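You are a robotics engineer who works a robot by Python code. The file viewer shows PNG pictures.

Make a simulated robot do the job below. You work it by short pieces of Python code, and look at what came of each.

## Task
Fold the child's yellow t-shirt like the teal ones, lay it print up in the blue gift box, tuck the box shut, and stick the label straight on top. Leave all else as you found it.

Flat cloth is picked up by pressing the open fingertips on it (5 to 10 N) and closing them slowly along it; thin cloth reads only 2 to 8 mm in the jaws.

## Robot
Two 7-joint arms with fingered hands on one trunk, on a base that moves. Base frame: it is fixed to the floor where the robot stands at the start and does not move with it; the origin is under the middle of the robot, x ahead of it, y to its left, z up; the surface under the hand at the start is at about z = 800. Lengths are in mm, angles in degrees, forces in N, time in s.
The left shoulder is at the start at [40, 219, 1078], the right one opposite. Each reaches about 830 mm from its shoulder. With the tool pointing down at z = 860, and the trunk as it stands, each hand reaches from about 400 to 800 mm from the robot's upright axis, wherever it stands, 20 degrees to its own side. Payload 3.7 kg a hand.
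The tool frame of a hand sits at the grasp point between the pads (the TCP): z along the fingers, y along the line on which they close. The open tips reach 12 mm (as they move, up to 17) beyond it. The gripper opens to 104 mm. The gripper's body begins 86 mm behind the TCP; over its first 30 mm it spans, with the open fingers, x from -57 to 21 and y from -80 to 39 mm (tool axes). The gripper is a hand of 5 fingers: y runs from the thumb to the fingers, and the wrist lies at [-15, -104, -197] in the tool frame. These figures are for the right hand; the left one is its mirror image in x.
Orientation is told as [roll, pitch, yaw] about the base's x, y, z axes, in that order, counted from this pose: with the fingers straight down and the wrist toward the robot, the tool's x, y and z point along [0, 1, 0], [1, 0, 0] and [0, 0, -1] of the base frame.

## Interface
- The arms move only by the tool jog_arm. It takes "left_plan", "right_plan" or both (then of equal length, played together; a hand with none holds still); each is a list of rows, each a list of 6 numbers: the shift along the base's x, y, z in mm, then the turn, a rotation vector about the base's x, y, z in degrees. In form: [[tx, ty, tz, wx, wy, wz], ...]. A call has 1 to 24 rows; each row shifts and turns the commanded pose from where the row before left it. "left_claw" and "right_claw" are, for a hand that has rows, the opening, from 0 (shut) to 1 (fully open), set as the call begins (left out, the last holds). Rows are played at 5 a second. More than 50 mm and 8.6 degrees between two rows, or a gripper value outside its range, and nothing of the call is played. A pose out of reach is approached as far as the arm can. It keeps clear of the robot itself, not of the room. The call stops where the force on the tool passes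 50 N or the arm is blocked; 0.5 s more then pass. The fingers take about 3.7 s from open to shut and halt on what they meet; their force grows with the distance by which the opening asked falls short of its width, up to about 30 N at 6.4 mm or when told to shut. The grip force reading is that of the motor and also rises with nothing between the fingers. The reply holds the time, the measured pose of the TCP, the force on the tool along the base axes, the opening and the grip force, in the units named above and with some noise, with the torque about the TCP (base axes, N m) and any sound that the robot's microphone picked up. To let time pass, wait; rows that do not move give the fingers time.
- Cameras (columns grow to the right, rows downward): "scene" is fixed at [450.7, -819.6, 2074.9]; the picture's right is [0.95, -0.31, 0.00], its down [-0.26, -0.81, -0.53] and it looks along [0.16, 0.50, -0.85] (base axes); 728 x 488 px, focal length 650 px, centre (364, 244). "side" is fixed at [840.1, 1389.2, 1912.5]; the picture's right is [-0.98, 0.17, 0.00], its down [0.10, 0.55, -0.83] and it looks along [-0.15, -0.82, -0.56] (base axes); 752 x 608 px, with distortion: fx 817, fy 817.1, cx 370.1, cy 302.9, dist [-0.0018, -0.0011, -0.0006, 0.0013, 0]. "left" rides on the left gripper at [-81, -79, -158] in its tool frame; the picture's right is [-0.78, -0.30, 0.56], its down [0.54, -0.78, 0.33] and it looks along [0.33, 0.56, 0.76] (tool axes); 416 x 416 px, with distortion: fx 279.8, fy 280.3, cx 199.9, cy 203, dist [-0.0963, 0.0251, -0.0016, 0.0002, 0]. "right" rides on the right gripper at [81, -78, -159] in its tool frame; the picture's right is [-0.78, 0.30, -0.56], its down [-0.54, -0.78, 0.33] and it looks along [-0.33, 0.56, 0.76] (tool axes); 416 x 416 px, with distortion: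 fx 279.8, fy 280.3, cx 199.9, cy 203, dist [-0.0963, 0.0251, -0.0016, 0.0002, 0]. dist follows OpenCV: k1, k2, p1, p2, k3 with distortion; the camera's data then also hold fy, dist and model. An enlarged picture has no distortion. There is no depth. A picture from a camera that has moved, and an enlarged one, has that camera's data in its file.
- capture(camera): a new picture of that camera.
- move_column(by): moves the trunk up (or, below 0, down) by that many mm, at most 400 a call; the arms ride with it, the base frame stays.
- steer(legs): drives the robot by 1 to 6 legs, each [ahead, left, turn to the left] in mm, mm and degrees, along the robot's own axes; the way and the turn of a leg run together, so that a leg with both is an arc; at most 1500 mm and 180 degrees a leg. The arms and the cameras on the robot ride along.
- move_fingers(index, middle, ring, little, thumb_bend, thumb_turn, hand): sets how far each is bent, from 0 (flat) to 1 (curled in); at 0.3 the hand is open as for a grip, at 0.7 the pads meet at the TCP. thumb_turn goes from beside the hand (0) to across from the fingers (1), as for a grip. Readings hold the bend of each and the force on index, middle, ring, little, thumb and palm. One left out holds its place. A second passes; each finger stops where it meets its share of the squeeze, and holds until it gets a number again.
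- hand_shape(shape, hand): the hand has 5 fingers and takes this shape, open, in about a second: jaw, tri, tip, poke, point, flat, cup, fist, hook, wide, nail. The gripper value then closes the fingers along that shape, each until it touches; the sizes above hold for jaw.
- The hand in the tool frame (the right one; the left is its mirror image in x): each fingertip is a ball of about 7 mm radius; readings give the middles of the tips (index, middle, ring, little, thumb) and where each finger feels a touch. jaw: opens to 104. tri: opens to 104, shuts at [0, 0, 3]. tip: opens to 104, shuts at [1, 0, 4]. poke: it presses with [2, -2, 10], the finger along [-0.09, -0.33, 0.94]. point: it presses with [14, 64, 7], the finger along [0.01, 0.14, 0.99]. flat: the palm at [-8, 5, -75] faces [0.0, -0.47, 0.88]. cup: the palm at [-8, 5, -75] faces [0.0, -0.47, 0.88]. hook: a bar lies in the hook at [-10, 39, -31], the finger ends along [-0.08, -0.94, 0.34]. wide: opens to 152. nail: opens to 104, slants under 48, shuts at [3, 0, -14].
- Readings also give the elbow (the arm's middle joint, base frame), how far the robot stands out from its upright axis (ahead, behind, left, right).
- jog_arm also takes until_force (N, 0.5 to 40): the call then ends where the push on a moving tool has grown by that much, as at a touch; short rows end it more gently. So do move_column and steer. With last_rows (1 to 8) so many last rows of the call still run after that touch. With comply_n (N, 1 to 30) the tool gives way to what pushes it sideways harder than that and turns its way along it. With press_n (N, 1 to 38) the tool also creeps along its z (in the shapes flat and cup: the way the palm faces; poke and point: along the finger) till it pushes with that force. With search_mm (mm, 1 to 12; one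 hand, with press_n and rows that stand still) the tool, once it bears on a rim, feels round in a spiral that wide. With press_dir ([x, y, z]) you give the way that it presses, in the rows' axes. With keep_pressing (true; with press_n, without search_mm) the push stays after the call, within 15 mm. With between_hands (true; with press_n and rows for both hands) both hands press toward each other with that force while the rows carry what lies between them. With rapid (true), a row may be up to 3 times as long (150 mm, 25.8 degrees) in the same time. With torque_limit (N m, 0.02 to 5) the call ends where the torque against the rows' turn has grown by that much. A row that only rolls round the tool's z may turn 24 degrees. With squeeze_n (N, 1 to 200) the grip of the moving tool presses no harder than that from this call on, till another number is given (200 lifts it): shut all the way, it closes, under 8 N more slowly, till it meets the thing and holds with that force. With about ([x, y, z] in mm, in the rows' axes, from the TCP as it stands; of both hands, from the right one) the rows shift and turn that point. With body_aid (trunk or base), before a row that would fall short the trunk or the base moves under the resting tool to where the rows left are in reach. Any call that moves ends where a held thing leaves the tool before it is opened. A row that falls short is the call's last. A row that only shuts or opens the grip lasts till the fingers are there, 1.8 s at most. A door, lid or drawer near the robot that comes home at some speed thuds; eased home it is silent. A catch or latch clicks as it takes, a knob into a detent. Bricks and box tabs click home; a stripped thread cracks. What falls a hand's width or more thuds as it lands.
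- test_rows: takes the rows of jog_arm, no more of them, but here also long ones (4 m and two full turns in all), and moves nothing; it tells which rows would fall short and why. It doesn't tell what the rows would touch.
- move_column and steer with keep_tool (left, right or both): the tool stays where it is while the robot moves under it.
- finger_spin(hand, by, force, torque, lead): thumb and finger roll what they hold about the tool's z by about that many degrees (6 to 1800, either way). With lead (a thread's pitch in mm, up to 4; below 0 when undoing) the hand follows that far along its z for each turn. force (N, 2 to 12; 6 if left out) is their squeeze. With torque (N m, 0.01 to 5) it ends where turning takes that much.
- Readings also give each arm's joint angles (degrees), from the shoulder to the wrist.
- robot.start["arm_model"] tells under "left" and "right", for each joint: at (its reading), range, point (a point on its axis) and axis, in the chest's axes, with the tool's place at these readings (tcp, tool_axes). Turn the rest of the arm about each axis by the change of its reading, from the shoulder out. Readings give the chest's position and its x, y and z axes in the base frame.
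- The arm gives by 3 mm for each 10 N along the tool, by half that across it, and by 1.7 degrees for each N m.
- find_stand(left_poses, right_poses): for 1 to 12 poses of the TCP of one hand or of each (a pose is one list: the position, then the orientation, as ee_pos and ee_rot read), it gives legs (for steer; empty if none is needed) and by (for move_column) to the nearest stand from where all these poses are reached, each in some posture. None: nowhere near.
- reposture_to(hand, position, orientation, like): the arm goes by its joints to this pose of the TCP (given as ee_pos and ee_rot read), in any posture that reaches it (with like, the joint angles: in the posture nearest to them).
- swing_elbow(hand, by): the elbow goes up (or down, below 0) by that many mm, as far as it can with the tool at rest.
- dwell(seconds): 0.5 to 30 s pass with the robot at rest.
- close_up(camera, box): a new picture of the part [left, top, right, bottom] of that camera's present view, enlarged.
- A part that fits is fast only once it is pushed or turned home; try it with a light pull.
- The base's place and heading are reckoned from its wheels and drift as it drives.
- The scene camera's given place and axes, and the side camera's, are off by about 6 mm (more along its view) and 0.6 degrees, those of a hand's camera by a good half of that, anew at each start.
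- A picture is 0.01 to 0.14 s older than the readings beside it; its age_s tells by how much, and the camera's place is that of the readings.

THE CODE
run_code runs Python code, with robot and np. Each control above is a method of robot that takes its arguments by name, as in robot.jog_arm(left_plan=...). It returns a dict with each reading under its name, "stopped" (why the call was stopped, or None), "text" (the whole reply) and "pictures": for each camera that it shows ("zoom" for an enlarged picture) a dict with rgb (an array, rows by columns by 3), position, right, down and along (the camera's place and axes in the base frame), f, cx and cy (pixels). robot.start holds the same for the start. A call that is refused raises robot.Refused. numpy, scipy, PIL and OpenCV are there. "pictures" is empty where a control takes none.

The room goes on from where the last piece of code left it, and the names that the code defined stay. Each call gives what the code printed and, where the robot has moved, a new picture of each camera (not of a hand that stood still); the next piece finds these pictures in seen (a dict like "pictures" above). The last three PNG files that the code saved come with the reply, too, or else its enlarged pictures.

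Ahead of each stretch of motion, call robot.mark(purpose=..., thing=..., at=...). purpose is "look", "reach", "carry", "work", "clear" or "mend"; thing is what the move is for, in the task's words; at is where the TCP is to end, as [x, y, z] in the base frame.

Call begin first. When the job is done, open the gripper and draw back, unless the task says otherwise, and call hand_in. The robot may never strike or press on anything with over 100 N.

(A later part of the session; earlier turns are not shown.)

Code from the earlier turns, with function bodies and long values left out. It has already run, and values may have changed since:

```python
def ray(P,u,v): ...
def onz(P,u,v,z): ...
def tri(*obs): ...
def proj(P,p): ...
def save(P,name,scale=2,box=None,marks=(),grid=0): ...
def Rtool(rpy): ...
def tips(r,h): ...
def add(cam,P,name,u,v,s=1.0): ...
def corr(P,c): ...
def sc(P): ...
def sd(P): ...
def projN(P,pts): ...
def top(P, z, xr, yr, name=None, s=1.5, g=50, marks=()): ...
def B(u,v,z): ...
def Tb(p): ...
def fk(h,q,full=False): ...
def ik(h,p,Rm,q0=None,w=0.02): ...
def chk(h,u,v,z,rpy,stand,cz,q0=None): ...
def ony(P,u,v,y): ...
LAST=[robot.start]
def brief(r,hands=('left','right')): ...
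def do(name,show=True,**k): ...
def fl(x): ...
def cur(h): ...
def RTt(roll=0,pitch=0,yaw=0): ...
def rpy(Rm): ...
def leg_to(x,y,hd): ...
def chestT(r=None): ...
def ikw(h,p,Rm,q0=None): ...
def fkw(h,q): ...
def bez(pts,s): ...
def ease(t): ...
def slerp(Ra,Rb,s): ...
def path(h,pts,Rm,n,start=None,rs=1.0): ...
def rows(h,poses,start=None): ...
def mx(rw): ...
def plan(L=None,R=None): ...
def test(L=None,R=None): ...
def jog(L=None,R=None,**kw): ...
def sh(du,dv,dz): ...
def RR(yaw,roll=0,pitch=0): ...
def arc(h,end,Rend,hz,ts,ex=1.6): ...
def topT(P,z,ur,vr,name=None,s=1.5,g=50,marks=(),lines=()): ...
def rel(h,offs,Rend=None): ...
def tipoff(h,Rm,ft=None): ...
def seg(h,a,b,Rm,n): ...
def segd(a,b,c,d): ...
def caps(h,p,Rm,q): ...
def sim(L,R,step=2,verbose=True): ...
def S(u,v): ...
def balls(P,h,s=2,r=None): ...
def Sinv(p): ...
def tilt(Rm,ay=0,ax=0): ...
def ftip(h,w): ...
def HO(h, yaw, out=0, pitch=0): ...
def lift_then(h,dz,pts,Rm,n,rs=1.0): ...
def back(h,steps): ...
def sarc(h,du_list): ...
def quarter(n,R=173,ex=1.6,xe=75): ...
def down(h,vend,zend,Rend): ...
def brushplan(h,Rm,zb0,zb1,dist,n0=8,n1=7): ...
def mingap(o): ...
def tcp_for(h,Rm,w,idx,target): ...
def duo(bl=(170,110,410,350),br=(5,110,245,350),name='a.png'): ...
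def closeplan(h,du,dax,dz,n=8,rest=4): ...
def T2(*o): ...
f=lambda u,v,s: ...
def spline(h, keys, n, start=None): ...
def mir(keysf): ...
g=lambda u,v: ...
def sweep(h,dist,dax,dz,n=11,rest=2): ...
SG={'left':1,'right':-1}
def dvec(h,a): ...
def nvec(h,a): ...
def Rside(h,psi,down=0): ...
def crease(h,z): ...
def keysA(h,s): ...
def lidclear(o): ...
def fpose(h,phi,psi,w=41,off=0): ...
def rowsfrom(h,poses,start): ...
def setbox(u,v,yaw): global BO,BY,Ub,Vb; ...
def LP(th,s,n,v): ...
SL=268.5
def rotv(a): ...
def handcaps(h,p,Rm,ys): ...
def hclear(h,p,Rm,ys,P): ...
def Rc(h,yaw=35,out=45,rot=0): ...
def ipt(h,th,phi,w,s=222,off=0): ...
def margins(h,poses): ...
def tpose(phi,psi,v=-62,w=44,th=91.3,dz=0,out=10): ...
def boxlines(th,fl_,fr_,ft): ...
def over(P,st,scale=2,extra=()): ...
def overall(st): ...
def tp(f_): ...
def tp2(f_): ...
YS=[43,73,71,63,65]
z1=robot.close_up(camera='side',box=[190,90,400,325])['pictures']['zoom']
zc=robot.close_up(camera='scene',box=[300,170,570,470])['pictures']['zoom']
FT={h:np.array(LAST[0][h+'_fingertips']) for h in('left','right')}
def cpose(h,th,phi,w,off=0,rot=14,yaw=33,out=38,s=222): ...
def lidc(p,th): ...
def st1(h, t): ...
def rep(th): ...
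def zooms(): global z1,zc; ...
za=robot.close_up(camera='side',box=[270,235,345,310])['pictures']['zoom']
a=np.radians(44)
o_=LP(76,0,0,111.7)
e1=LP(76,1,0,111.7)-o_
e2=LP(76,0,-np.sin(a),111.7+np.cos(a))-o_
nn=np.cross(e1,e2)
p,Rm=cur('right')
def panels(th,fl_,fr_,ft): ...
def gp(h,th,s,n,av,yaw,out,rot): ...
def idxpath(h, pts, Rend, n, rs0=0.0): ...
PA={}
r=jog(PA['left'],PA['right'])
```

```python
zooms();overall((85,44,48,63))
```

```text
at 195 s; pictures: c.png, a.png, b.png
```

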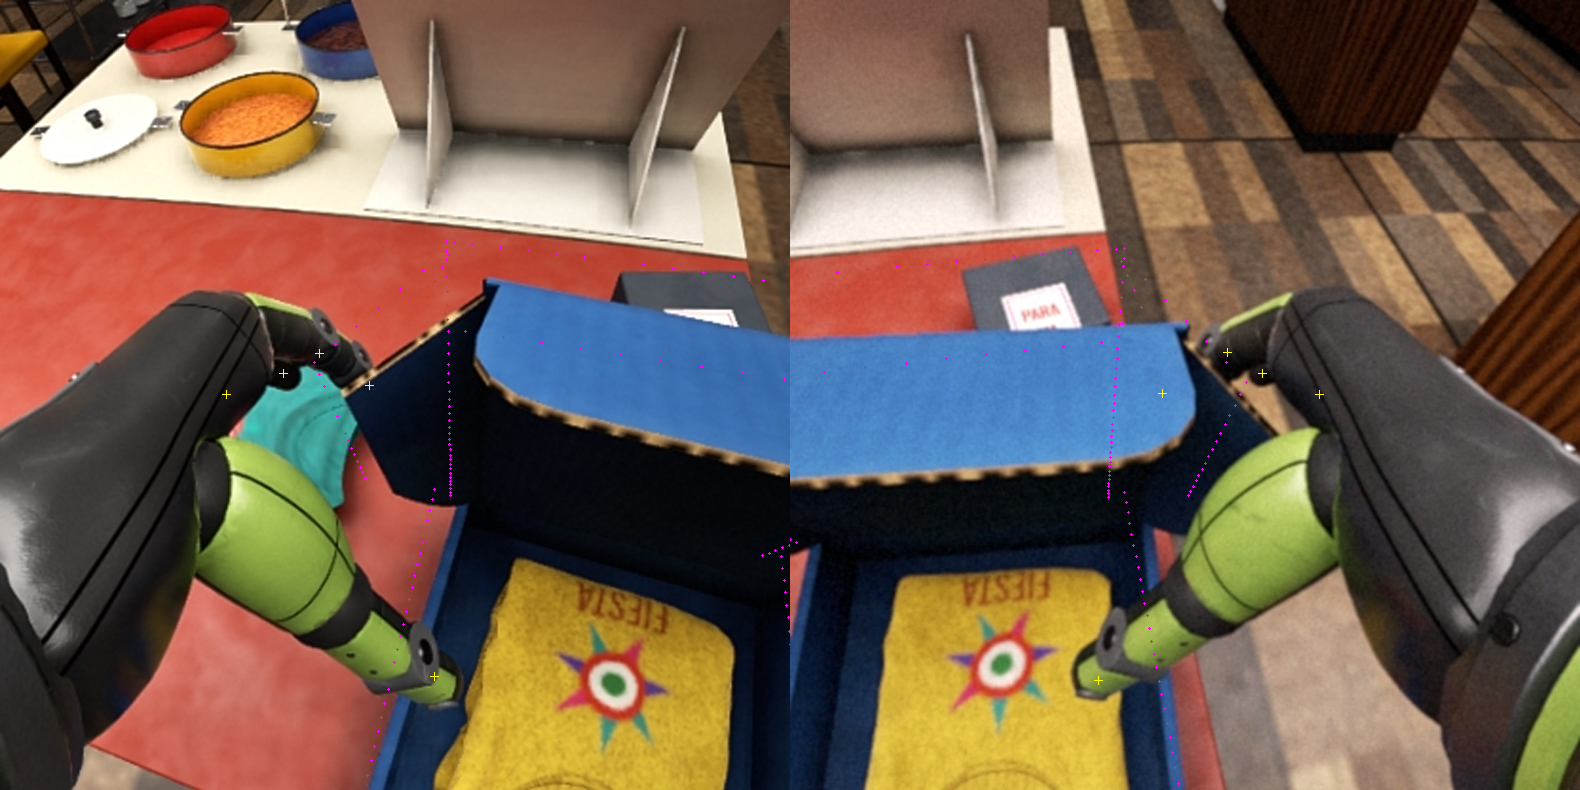

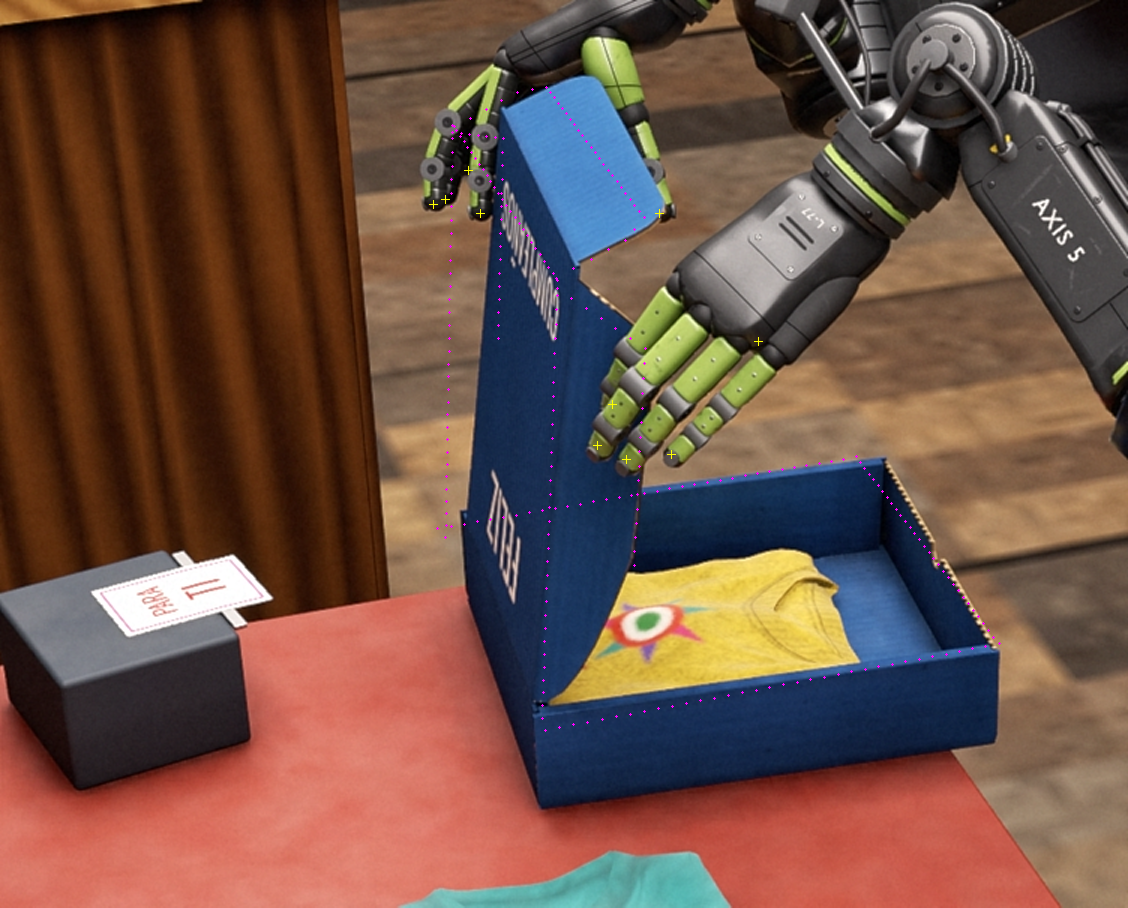

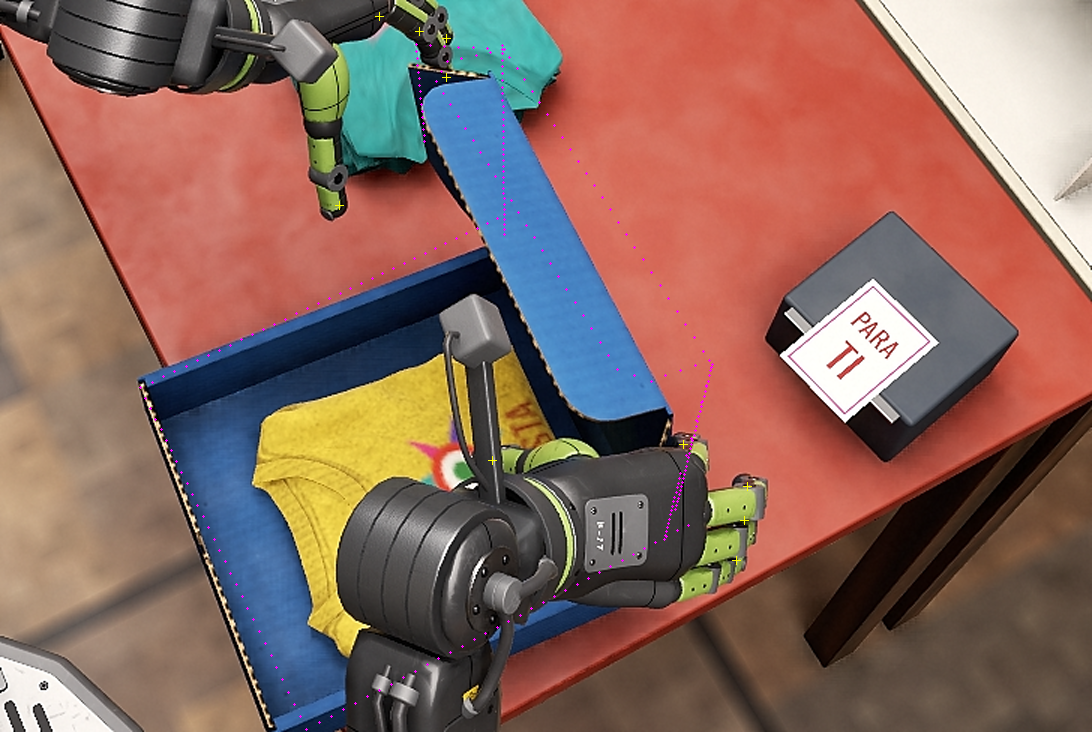

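```python
from scipy.optimize import least_squares
def fitbox(obs,th0=80,k=1.5):
    # obs: (picture, px, py, kind, args)
    def pt(kind,a,th):
        if kind=='b': return LP(0,a[0],a[1],a[2])
        return LP(th,*a)
    def res(x):
        setbox(*x[:3]);return np.concatenate([proj(P,pt(kd,a,x[3]))-(np.array([px,py])+.5)/k+.5 for P,px,py,kd,a in obs]+[[0.001*(x[3]-th0)]])
    s=least_squares(res,[*Tb(BO)[:2],BY,th0]);e=res(s.x);print(np.round(s.x,1),np.round(e,1));return s.x
FL_,FR_,BL_,BR_=(274.2,0,124.5),(274.2,0,-124.5),(-1.8,0,124.5),(-1.8,0,-124.5)
dn=lambda a:(a[0],-64,a[2])
A,C=sd(z1),sc(zc)
x=fitbox([(A,997,650,'b',FL_),(A,886,459,'b',FR_),(A,541,807,'b',dn(BL_)),(A,995,742,'b',dn(FL_)),(A,462,511,'b',BR_),(C,139,382,'b',FL_),(A,579,266,'l',(268.5,0,111.7)),(A,503,107,'l',(268.5,0,-111.7)),(C,490,75,'l',(268.5,0,111.7)),(C,672,412,'l',(268.5,0,-111.7))])
for h in('left','right'): print(h,np.round(lidc(tips(LAST[0],h)[0],x[3]),1))
overall((x[3],44,46,63))
```

```text
[ 183.2 -739.1   -4.5   81.7] [ 1.2 -1.1 -0.3 -2.  -0.1  1.   1.2 -1.1 -0.6 -0.1  0.5 -1.8 -0.9  1.6 -0.   3.   0.6  0.3 -0.5  1.6  0. ]
left [209.1 -15.9 153.1]
right [ 204.7    8.4 -112. ]
at 195 s; pictures: c.png, a.png, b.png
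```

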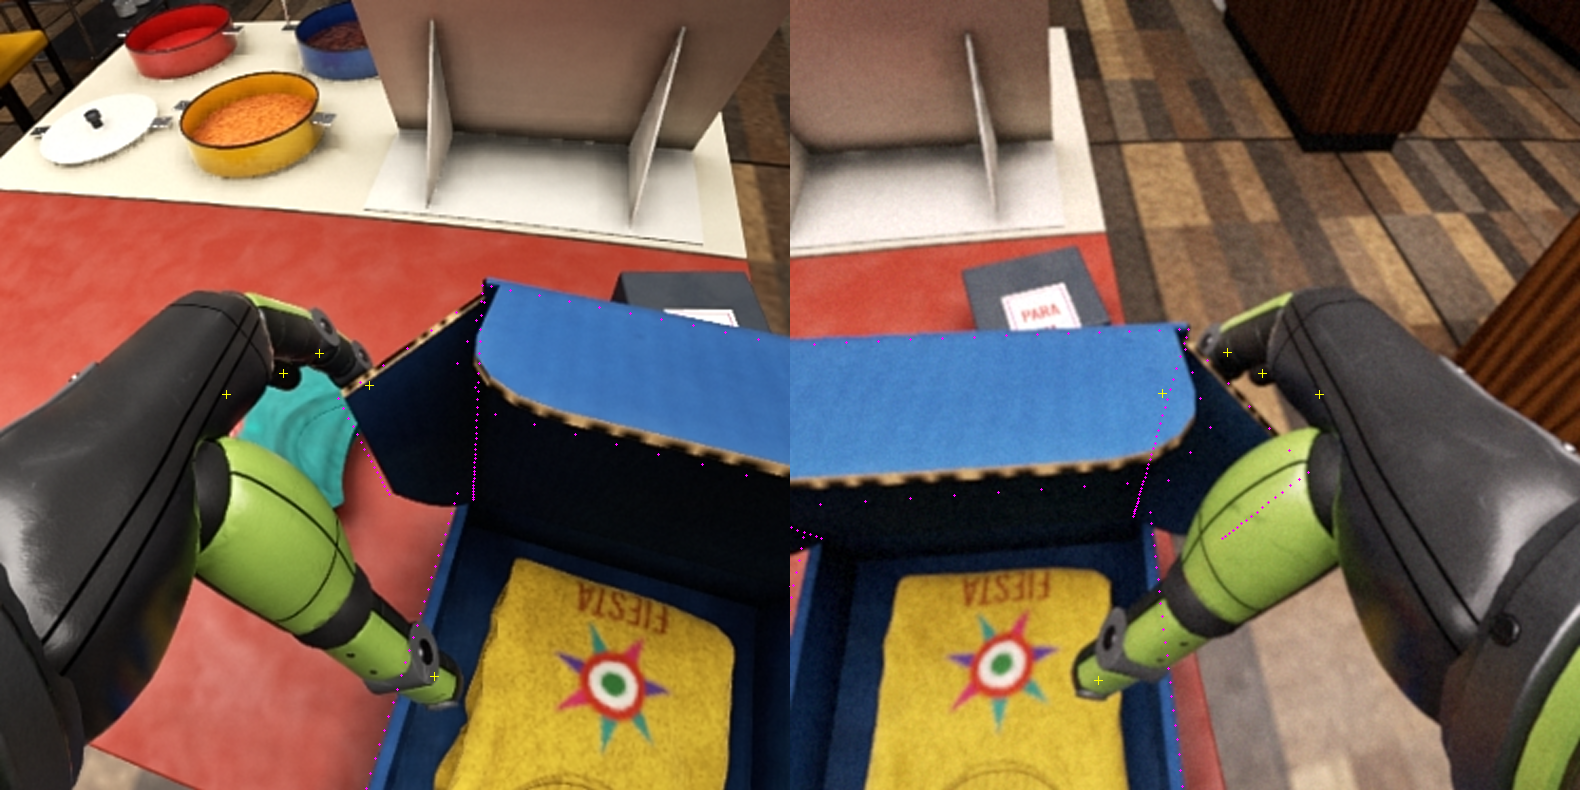

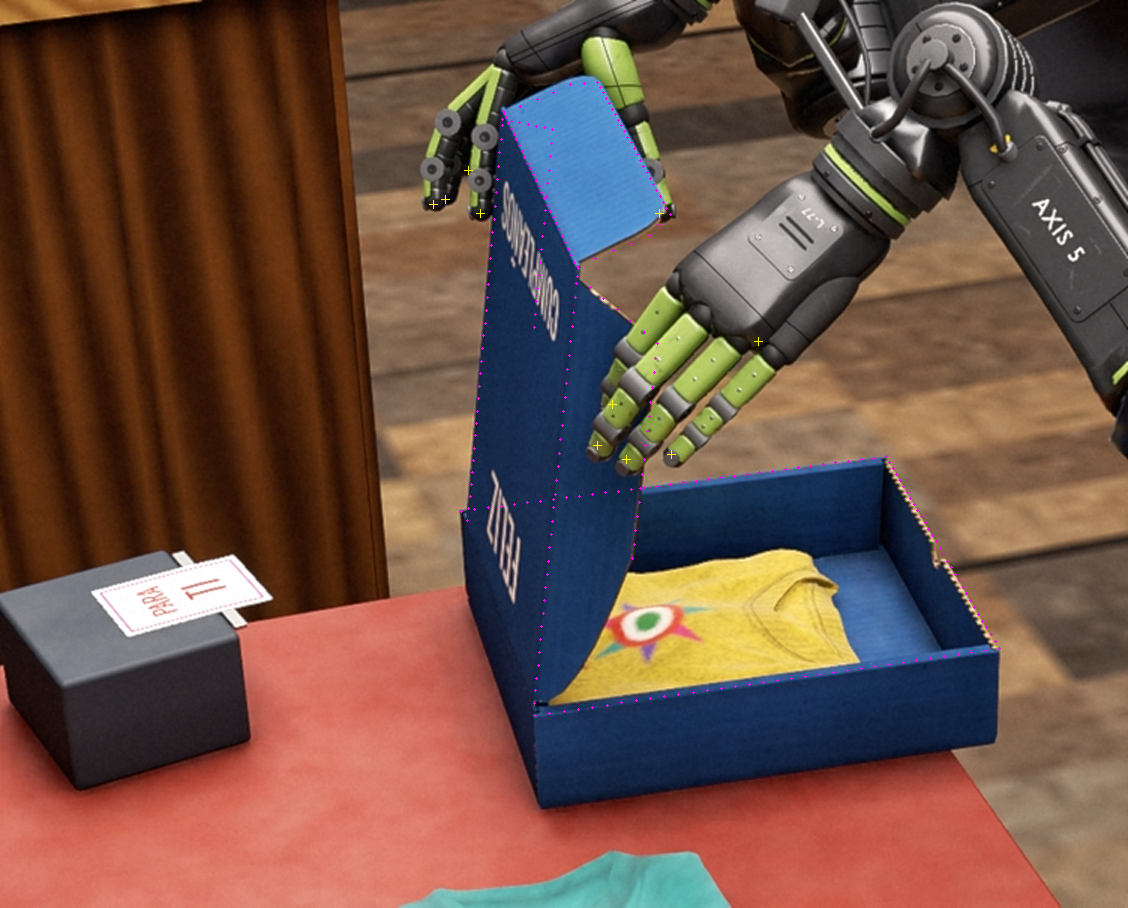

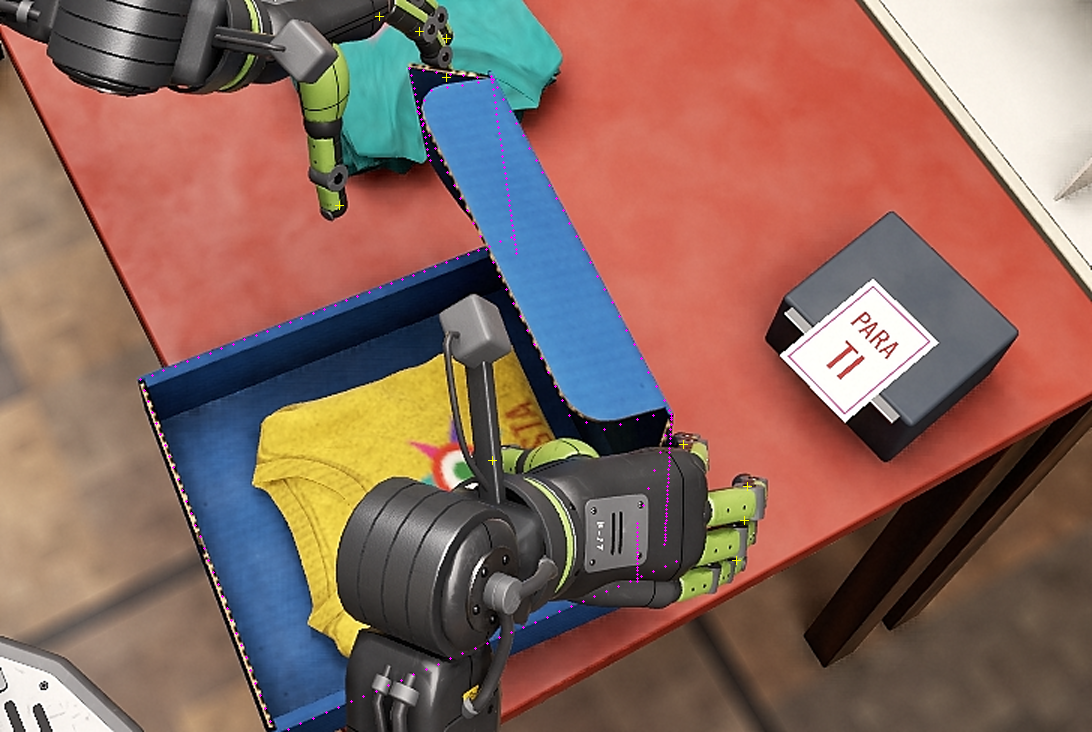

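```python
for h in('left','right'): FT[h]=np.array(LAST[0][h+'_fingertips'])
PA={'left':idxpath('left',[LP(85,208,-12,168),LP(86,208,-9,176)],Rc('left',0,8,-60),16),
    'right':idxpath('right',[LP(87,206,12,-115),LP(88,208,8,-165),LP(86,208,-9,-176)],Rc('right',0,8,-60),16,rs0=0.1)}
for h in PA:
    for th in (82,88):
        PP=panels(th,44,46,62);print(h,th,[hclear(h,p,Rm,YS,PP) for p,Rm in PA[h][::2]])
print(mingap(sim(PA['left'],PA['right'],step=3,verbose=False)),{a:mx(b) for a,b in plan(PA['left'],PA['right']).items()})
robot.mark(purpose="mend",thing="side flaps of the blue gift box",at=fl(PA['right'][-1][0]))
r=jog(PA['left'],PA['right']);CMD={h:PA[h][-1] for h in PA}
print(r['left_fingertips'],r['right_fingertips'])
```

```text
left 82 [(7.9, 'f0'), (12.8, 'f0'), (19.4, 'f0'), (22.9, 'p0'), (23.0, 'p0'), (23.0, 'p0'), (22.0, 'p0'), (21.2, 'p0')]
left 88 [(-6.6, 'f0'), (-2.4, 'f0'), (4.1, 'f0'), (11.4, 'f0'), (17.4, 'f0'), (20.5, 'f0'), (20.4, 'f0'), (19.6, 'f0')]
right 82 [(4.7, 'f0'), (15.8, 'f0'), (26.2, 'palm'), (31.0, 'palm'), (27.9, 't1'), (31.8, 't1'), (29.6, 'p0'), (27.0, 'p0')]
right 88 [(-7.7, 'f0'), (0.2, 'f0'), (14.3, 'f0'), (23.4, 'p0'), (26.6, 'p0'), (27.9, 'p0'), (26.0, 'p0'), (24.5, 'p0')]
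127.84619142624513 {'left_plan': (np.float64(6.6), np.float64(5.5)), 'right_plan': (np.float64(10.0), np.float64(5.8))}
t 198.8 stopped None
  left T [ 150.2 -553.4 1037.5] rpy [ -7.6 -59.9  -5.1] F [-1.  -1.6  2.1] w 94.5 g 0.0 ff [0.0, 0.1, 0.1, 0.0, 0.1, 0.1] q [ 42.  51. -66. 116. -42. -48. 101.]
  right T [ 121.9 -920.7 1042.3] rpy [  7.6 -60.   -4.2] F [-0.3  0.1  0.1] w 90.3 g 0.2 ff [0.1, 0.0, 0.0, 0.1, 0.1, 0.0] q [ 17.  50. -38. 124. -41. -48.  88.]
  > left joints allow a turn about the tool's z of: [300.0, -140.0]
  > right joints allow a turn about the tool's z of: [120.0, -70.0]
[[-6.1, 43.3, 3.9], [11.0, 72.2, 2.2], [28.3, 70.7, -3.9], [44.6, 62.6, -23.3], [5.1, -65.2, -0.9]] [[8.4, 37.3, 7.2], [-11.1, 73.1, 1.5], [-28.5, 71.0, -3.5], [-46.0, 63.1, -23.2], [-1.2, -66.7, -1.2]]
at 199 s; pictures: scene, right, left, side
```

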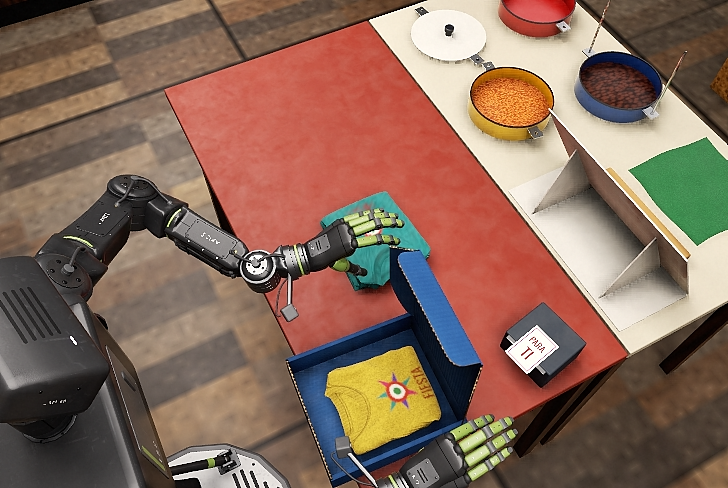

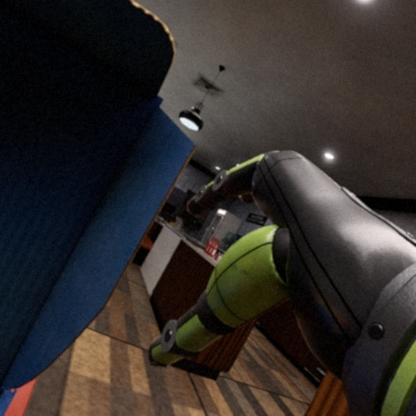

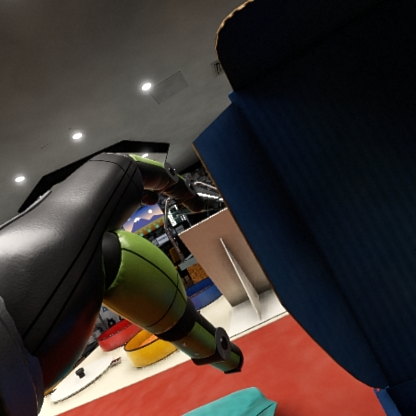

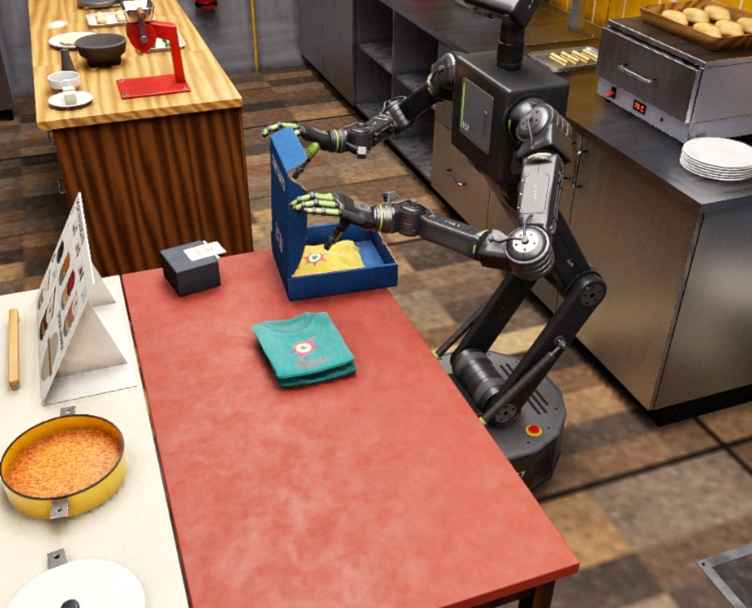

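```python
zooms();overall((87,44,47,62))
```

```text
at 199 s; pictures: c.png, a.png, b.png
```

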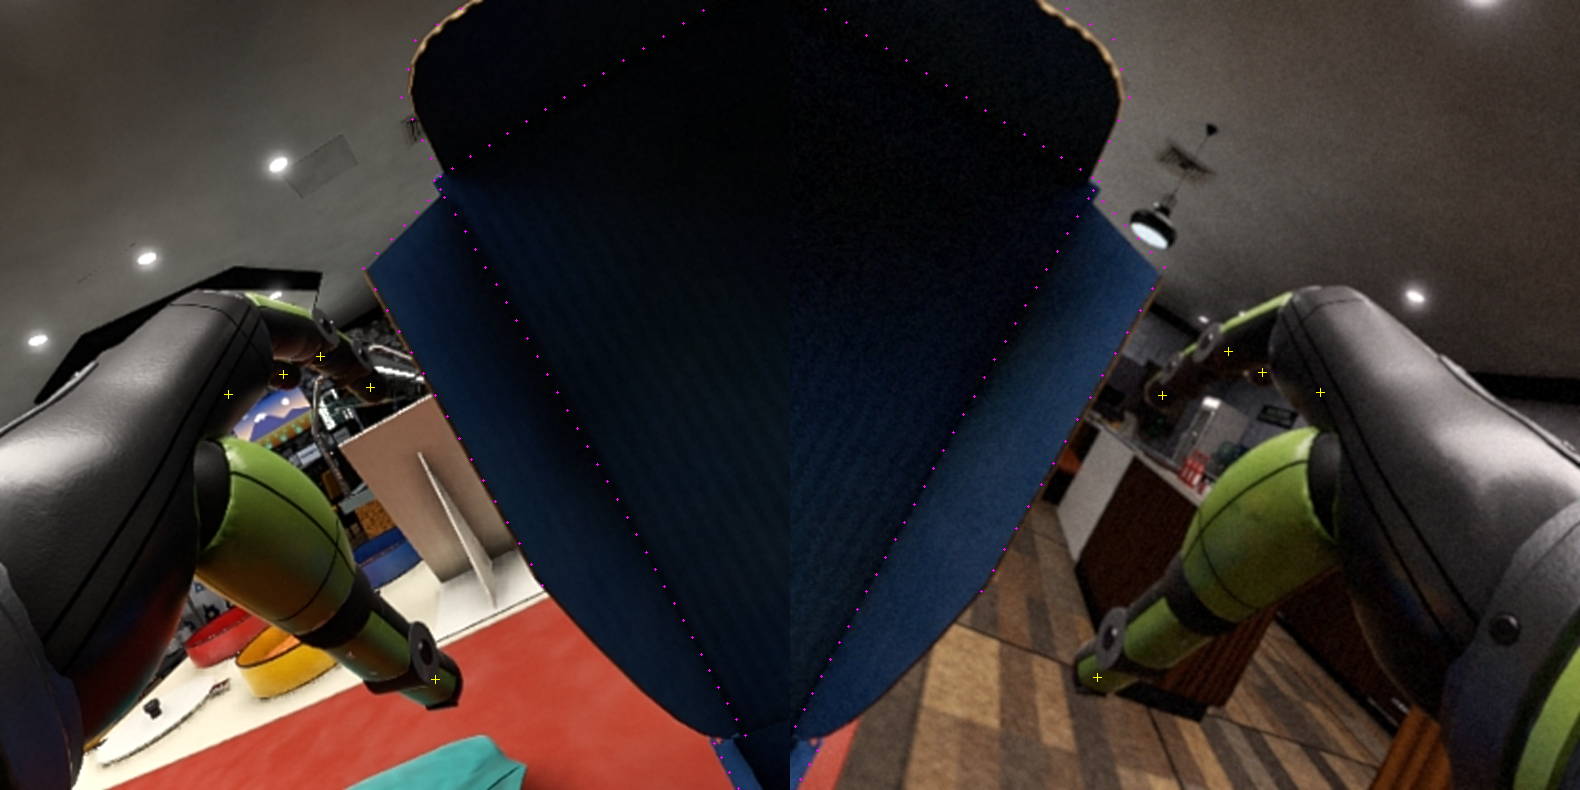

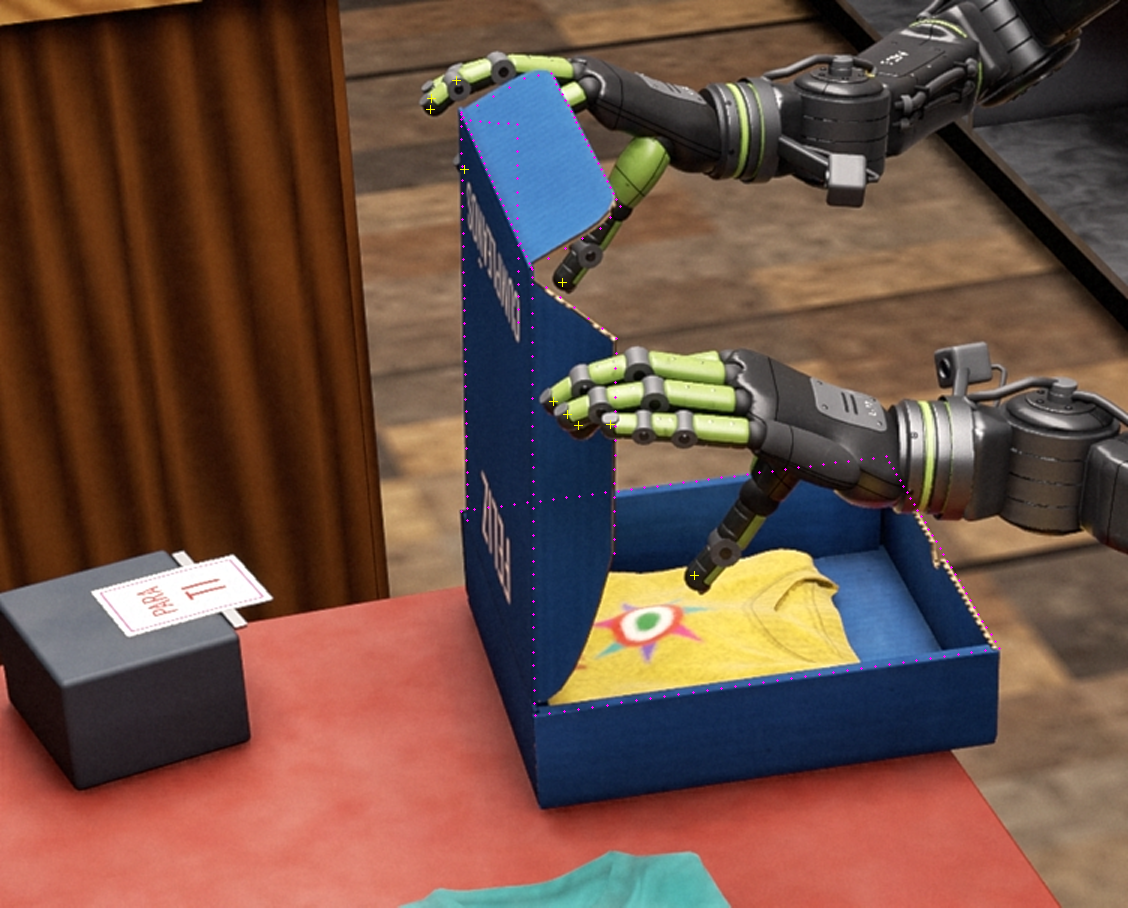

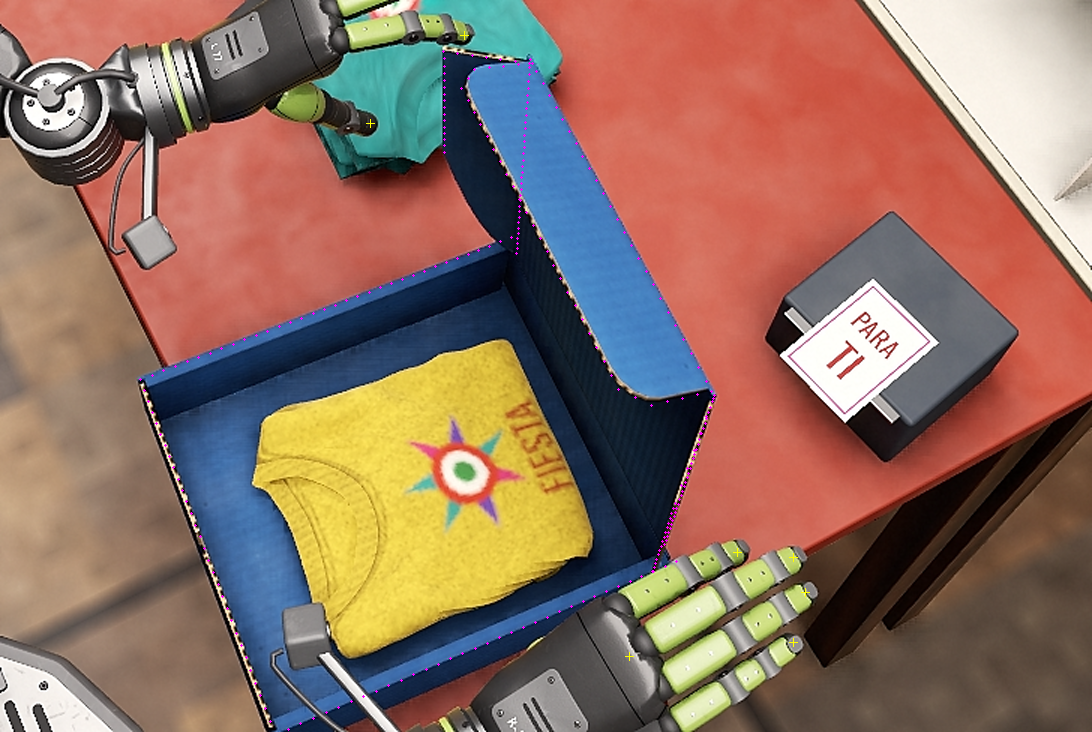

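```python
for h in('left','right'): FT[h]=np.array(LAST[0][h+'_fingertips'])
def sB(h,t):
    a=np.clip((t-0.22)/0.78,0,1);phi=np.radians(45+45*a)
    av=(176+(158-176)*min(1,t/0.22)) if t<0.22 else 111.7+54*np.cos(phi)+8-5*a
    n=-12.6+1.6*min(1,t/0.22)-(54*np.sin(phi)-38.2)
    return gp(h,87,208,n,av,0,8+4*a**2,-60)
ts=[ease(i/13) for i in range(1,14)]
LA=[sB('left',t) for t in ts];RA=[sB('right',t) for t in ts]
robot.mark(purpose="work",thing="side flaps of the blue gift box",at=fl(RA[-1][0]))
r=jog(LA,RA);CMD={'left':LA[-1],'right':RA[-1]};rep(87);print(r.get('left_touch'),r.get('right_touch'))
```

```text
t 201.9 stopped None
  left T [ 131.9 -610.2 1038.5] rpy [-12.9 -60.3  -3. ] F [0.  6.  3.4] w 93.9 g 3.9 ff [7.1, 0.0, 0.0, 0.1, 0.1, 0.1] q [ 42.  44. -68. 118. -43. -53.  98.]
  right T [ 112.2 -860.2 1045. ] rpy [ 12.7 -60.1  -5.6] F [-1.6 -6.1  0. ] w 89.7 g 2.7 ff [6.1, 0.0, 0.0, 0.1, 0.0, 0.0] q [ 20.  43. -43. 126. -42. -51.  84.]
  > left joints allow a turn about the tool's z of: [310.0, -130.0]
  > right joints allow a turn about the tool's z of: [90.0, -110.0]
left idx [209.6 -26.2 116.5] thumb [119.5 -87.3 128.8] [-7.9, 43.5, 4.5] [5.1, -65.2, -0.9] defl [0.5 3.  1.4]
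right idx [ 210.1  -26.5 -118.4] thumb [ 125.4  -88.8 -127.1] [7.0, 38.1, 7.0] [-1.2, -66.7, -1.2] defl [-0.5 -1.9  1.3]
[[-12.4, 46.6, 10.4], None, None, None, None] [[10.9, 39.9, 11.3], None, None, None, None]
at 202 s; pictures: scene, right, left, side
```

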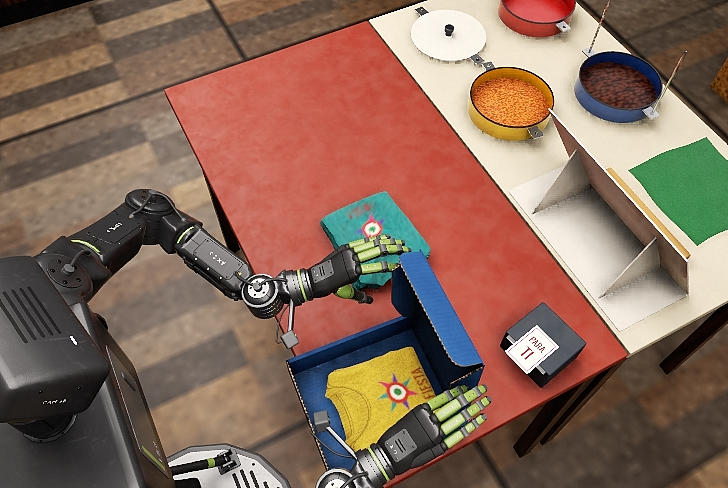

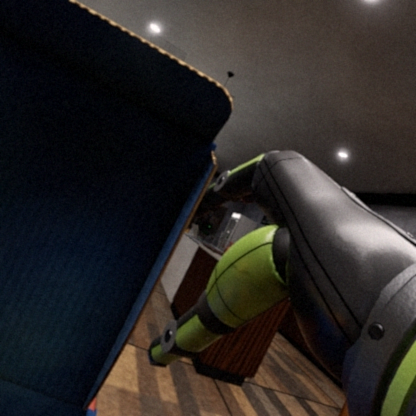

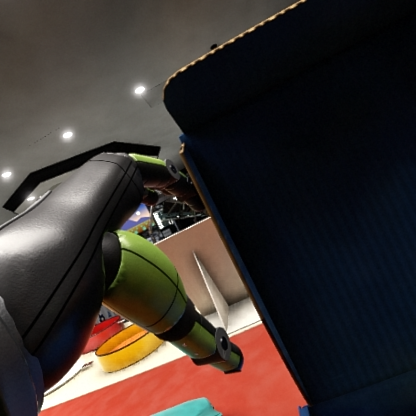

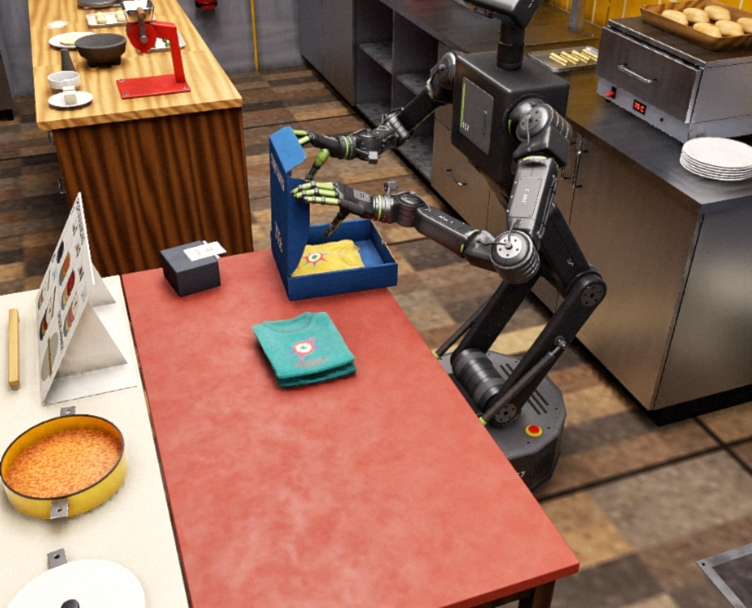

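```python
zooms();overall((87,88,88,62))
```

```text
at 203 s; pictures: c.png, a.png, b.png
```

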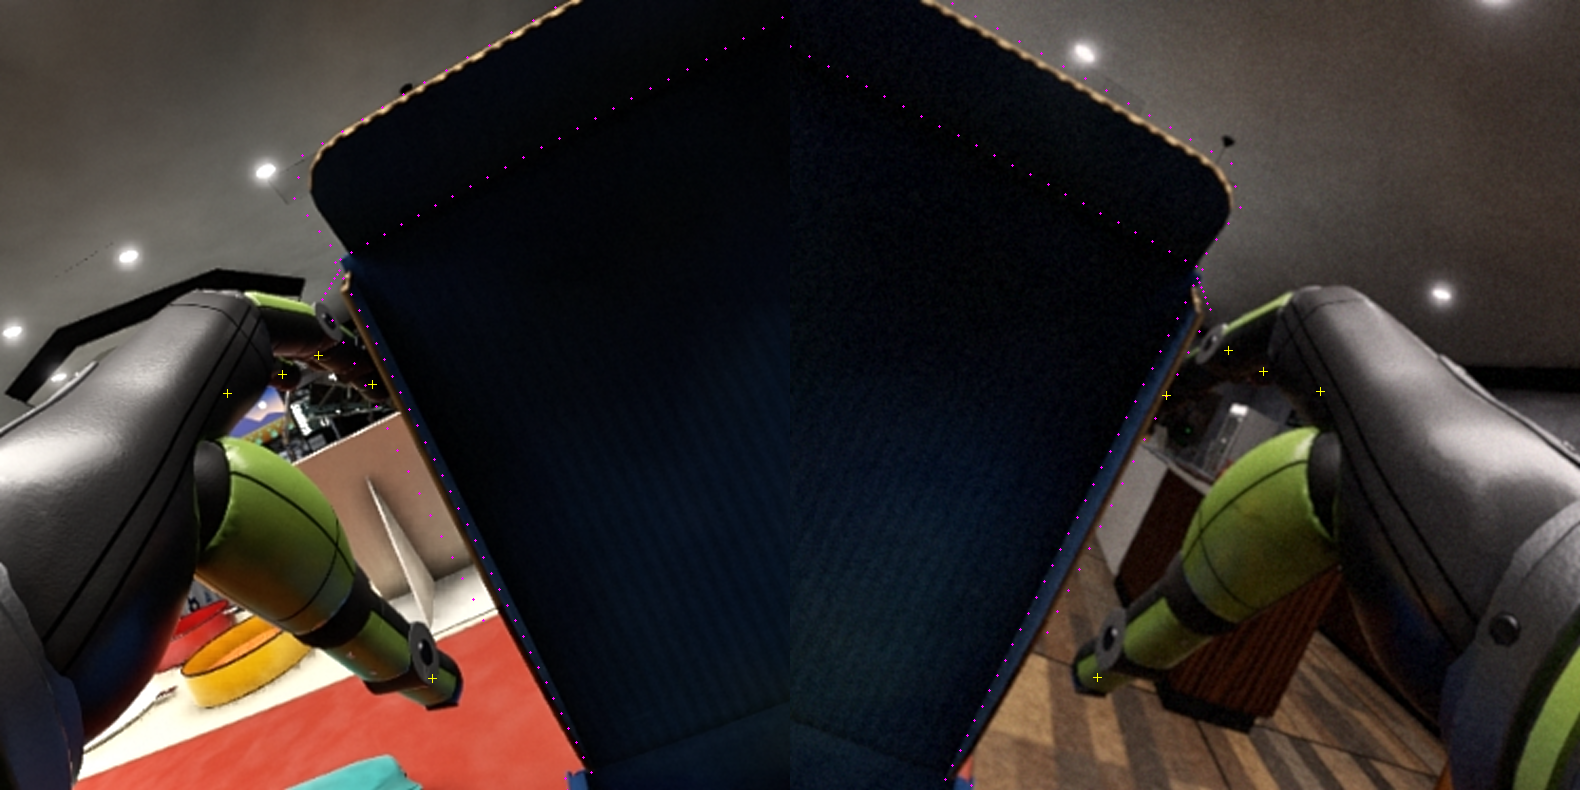

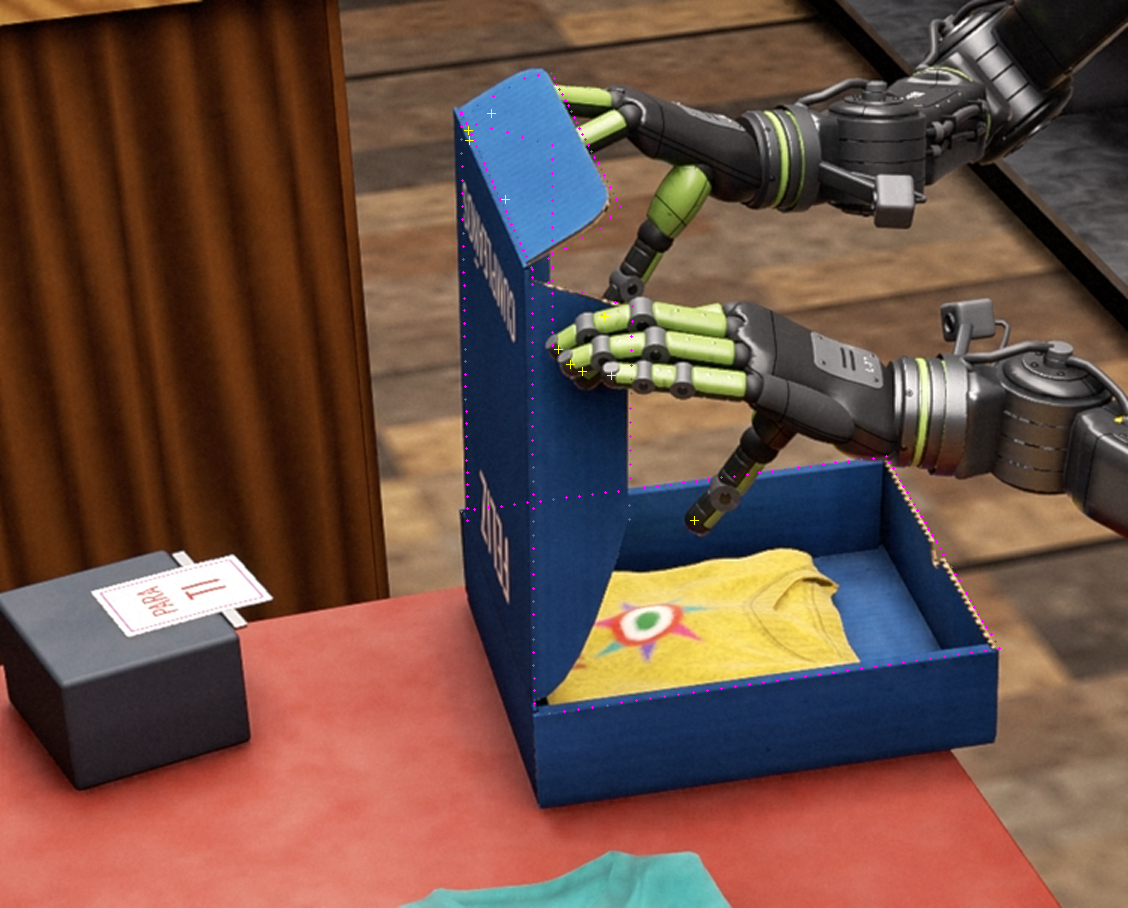

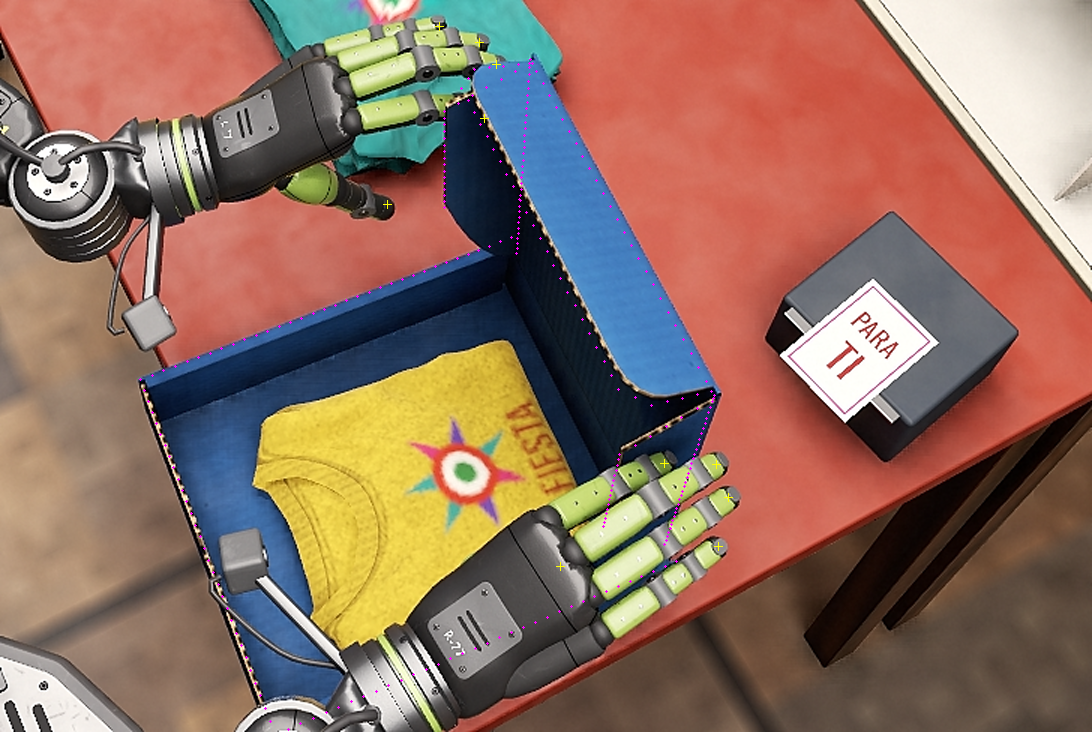

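```python
B0=(183.2,-739.1,-4.5)
def orient(th):
    t=np.clip((87.6-th)/(87.6-47),0,1);return (0+6*t,12+13*min(1,1.6*t),-60+66*t)
def sC(h,th):
    t=np.clip((87.6-th)/(87.6-47),0,1)
    return gp(h,th,208-1.0*min(1,3*t),-29.2,113.7-1.0*min(1,4*t),*orient(th))
setbox(*B0)
ths=[87.6-(87.6-47)*ease(i/18) for i in range(1,19)]
LA=[sC('left',t) for t in ths];RA=[sC('right',t) for t in ths]
print(np.round(lidc(CMD['left'][0]+CMD['left'][1]@FT['left'][0],87.6),1))
o=sim(LA,RA,step=3)
for h,A in(('left',LA),('right',RA)):
    res=[]
    for th,(p,Rm) in list(zip(ths,A))[::3]:
        PP=panels(th,93,93,62);d=[]
        for k_,(a,b,r_) in handcaps(h,p,Rm,YS).items():
            if k_=='f0':continue
            dd=b-a;t=np.clip((PP-a)@dd/(dd@dd),0,1);d.append((round(float(np.linalg.norm(PP-a-t[:,None]*dd,axis=1).min()-r_-1.5)),k_))
        res.append(sorted(d)[:2])
    print(h,res)
k=dict(left_plan=rows('left',LA,start=CMD['left']),right_plan=rows('right',RA,start=CMD['right']))
print({a:mx(b) for a,b in k.items()},robot.test_rows(**k)['text'])
```

```text
[207.7 -29.  114.7]
2  l [ 112. -613. 1037.] e0 m20 r [  94. -855. 1043.] e0 m13 gap 112 ('cam', 'cam')
5  l [  81. -612. 1034.] e0 m13 r [  65. -852. 1039.] e0 m6 gap 129 ('cam', 'cam')
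8  l [  47. -610. 1028.] e0 m9 r [  32. -849. 1033.] e0 m2 gap 152 ('cam', 'cam')
11  l [  17. -609. 1020.] e0 m8 r [   4. -846. 1023.] e0 m1 gap 163 ('cam', 'cam')
14  l [  -3. -608. 1011.] e0 m9 r [ -16. -844. 1013.] e0 m3 gap 159 ('cam', 'cam')
17  l [ -13. -608. 1004.] e0 m11 r [ -26. -842. 1005.] e0 m5 gap 156 ('cam', 'cam')
left [[(1, 'p0'), (9, 'f1')], [(3, 'p0'), (9, 'f1')], [(4, 'p0'), (8, 'f1')], [(7, 'p0'), (8, 'f1')], [(7, 'p0'), (9, 'f1')], [(7, 'p0'), (10, 'f1')]]
right [[(5, 'p0'), (12, 'f1')], [(6, 'p0'), (11, 'f1')], [(8, 'p0'), (12, 'f1')], [(10, 'p0'), (12, 'f1')], [(10, 'p0'), (12, 'f1')], [(12, 'p0'), (14, 'f1')]]
{'left_plan': (np.float64(11.6), np.float64(5.0)), 'right_plan': (np.float64(11.2), np.float64(5.0))} every row is in reach
left fingertips at the last pose, as now bent (base frame): [[579.0, -305.0, 997.0], [603.0, -288.0, 991.0], [599.0, -270.0, 990.0], [587.0, -249.0, 1001.0], [471.0, -319.0, 1010.0]]
right fingertips at the last pose, as now bent (base frame): [[601.0, -536.0, 998.0], [634.0, -556.0, 993.0], [632.0, -574.0, 990.0], [624.0, -597.0, 1001.0], [497.0, -545.0, 1013.0]]
at 203 s; pictures: scene, side
```

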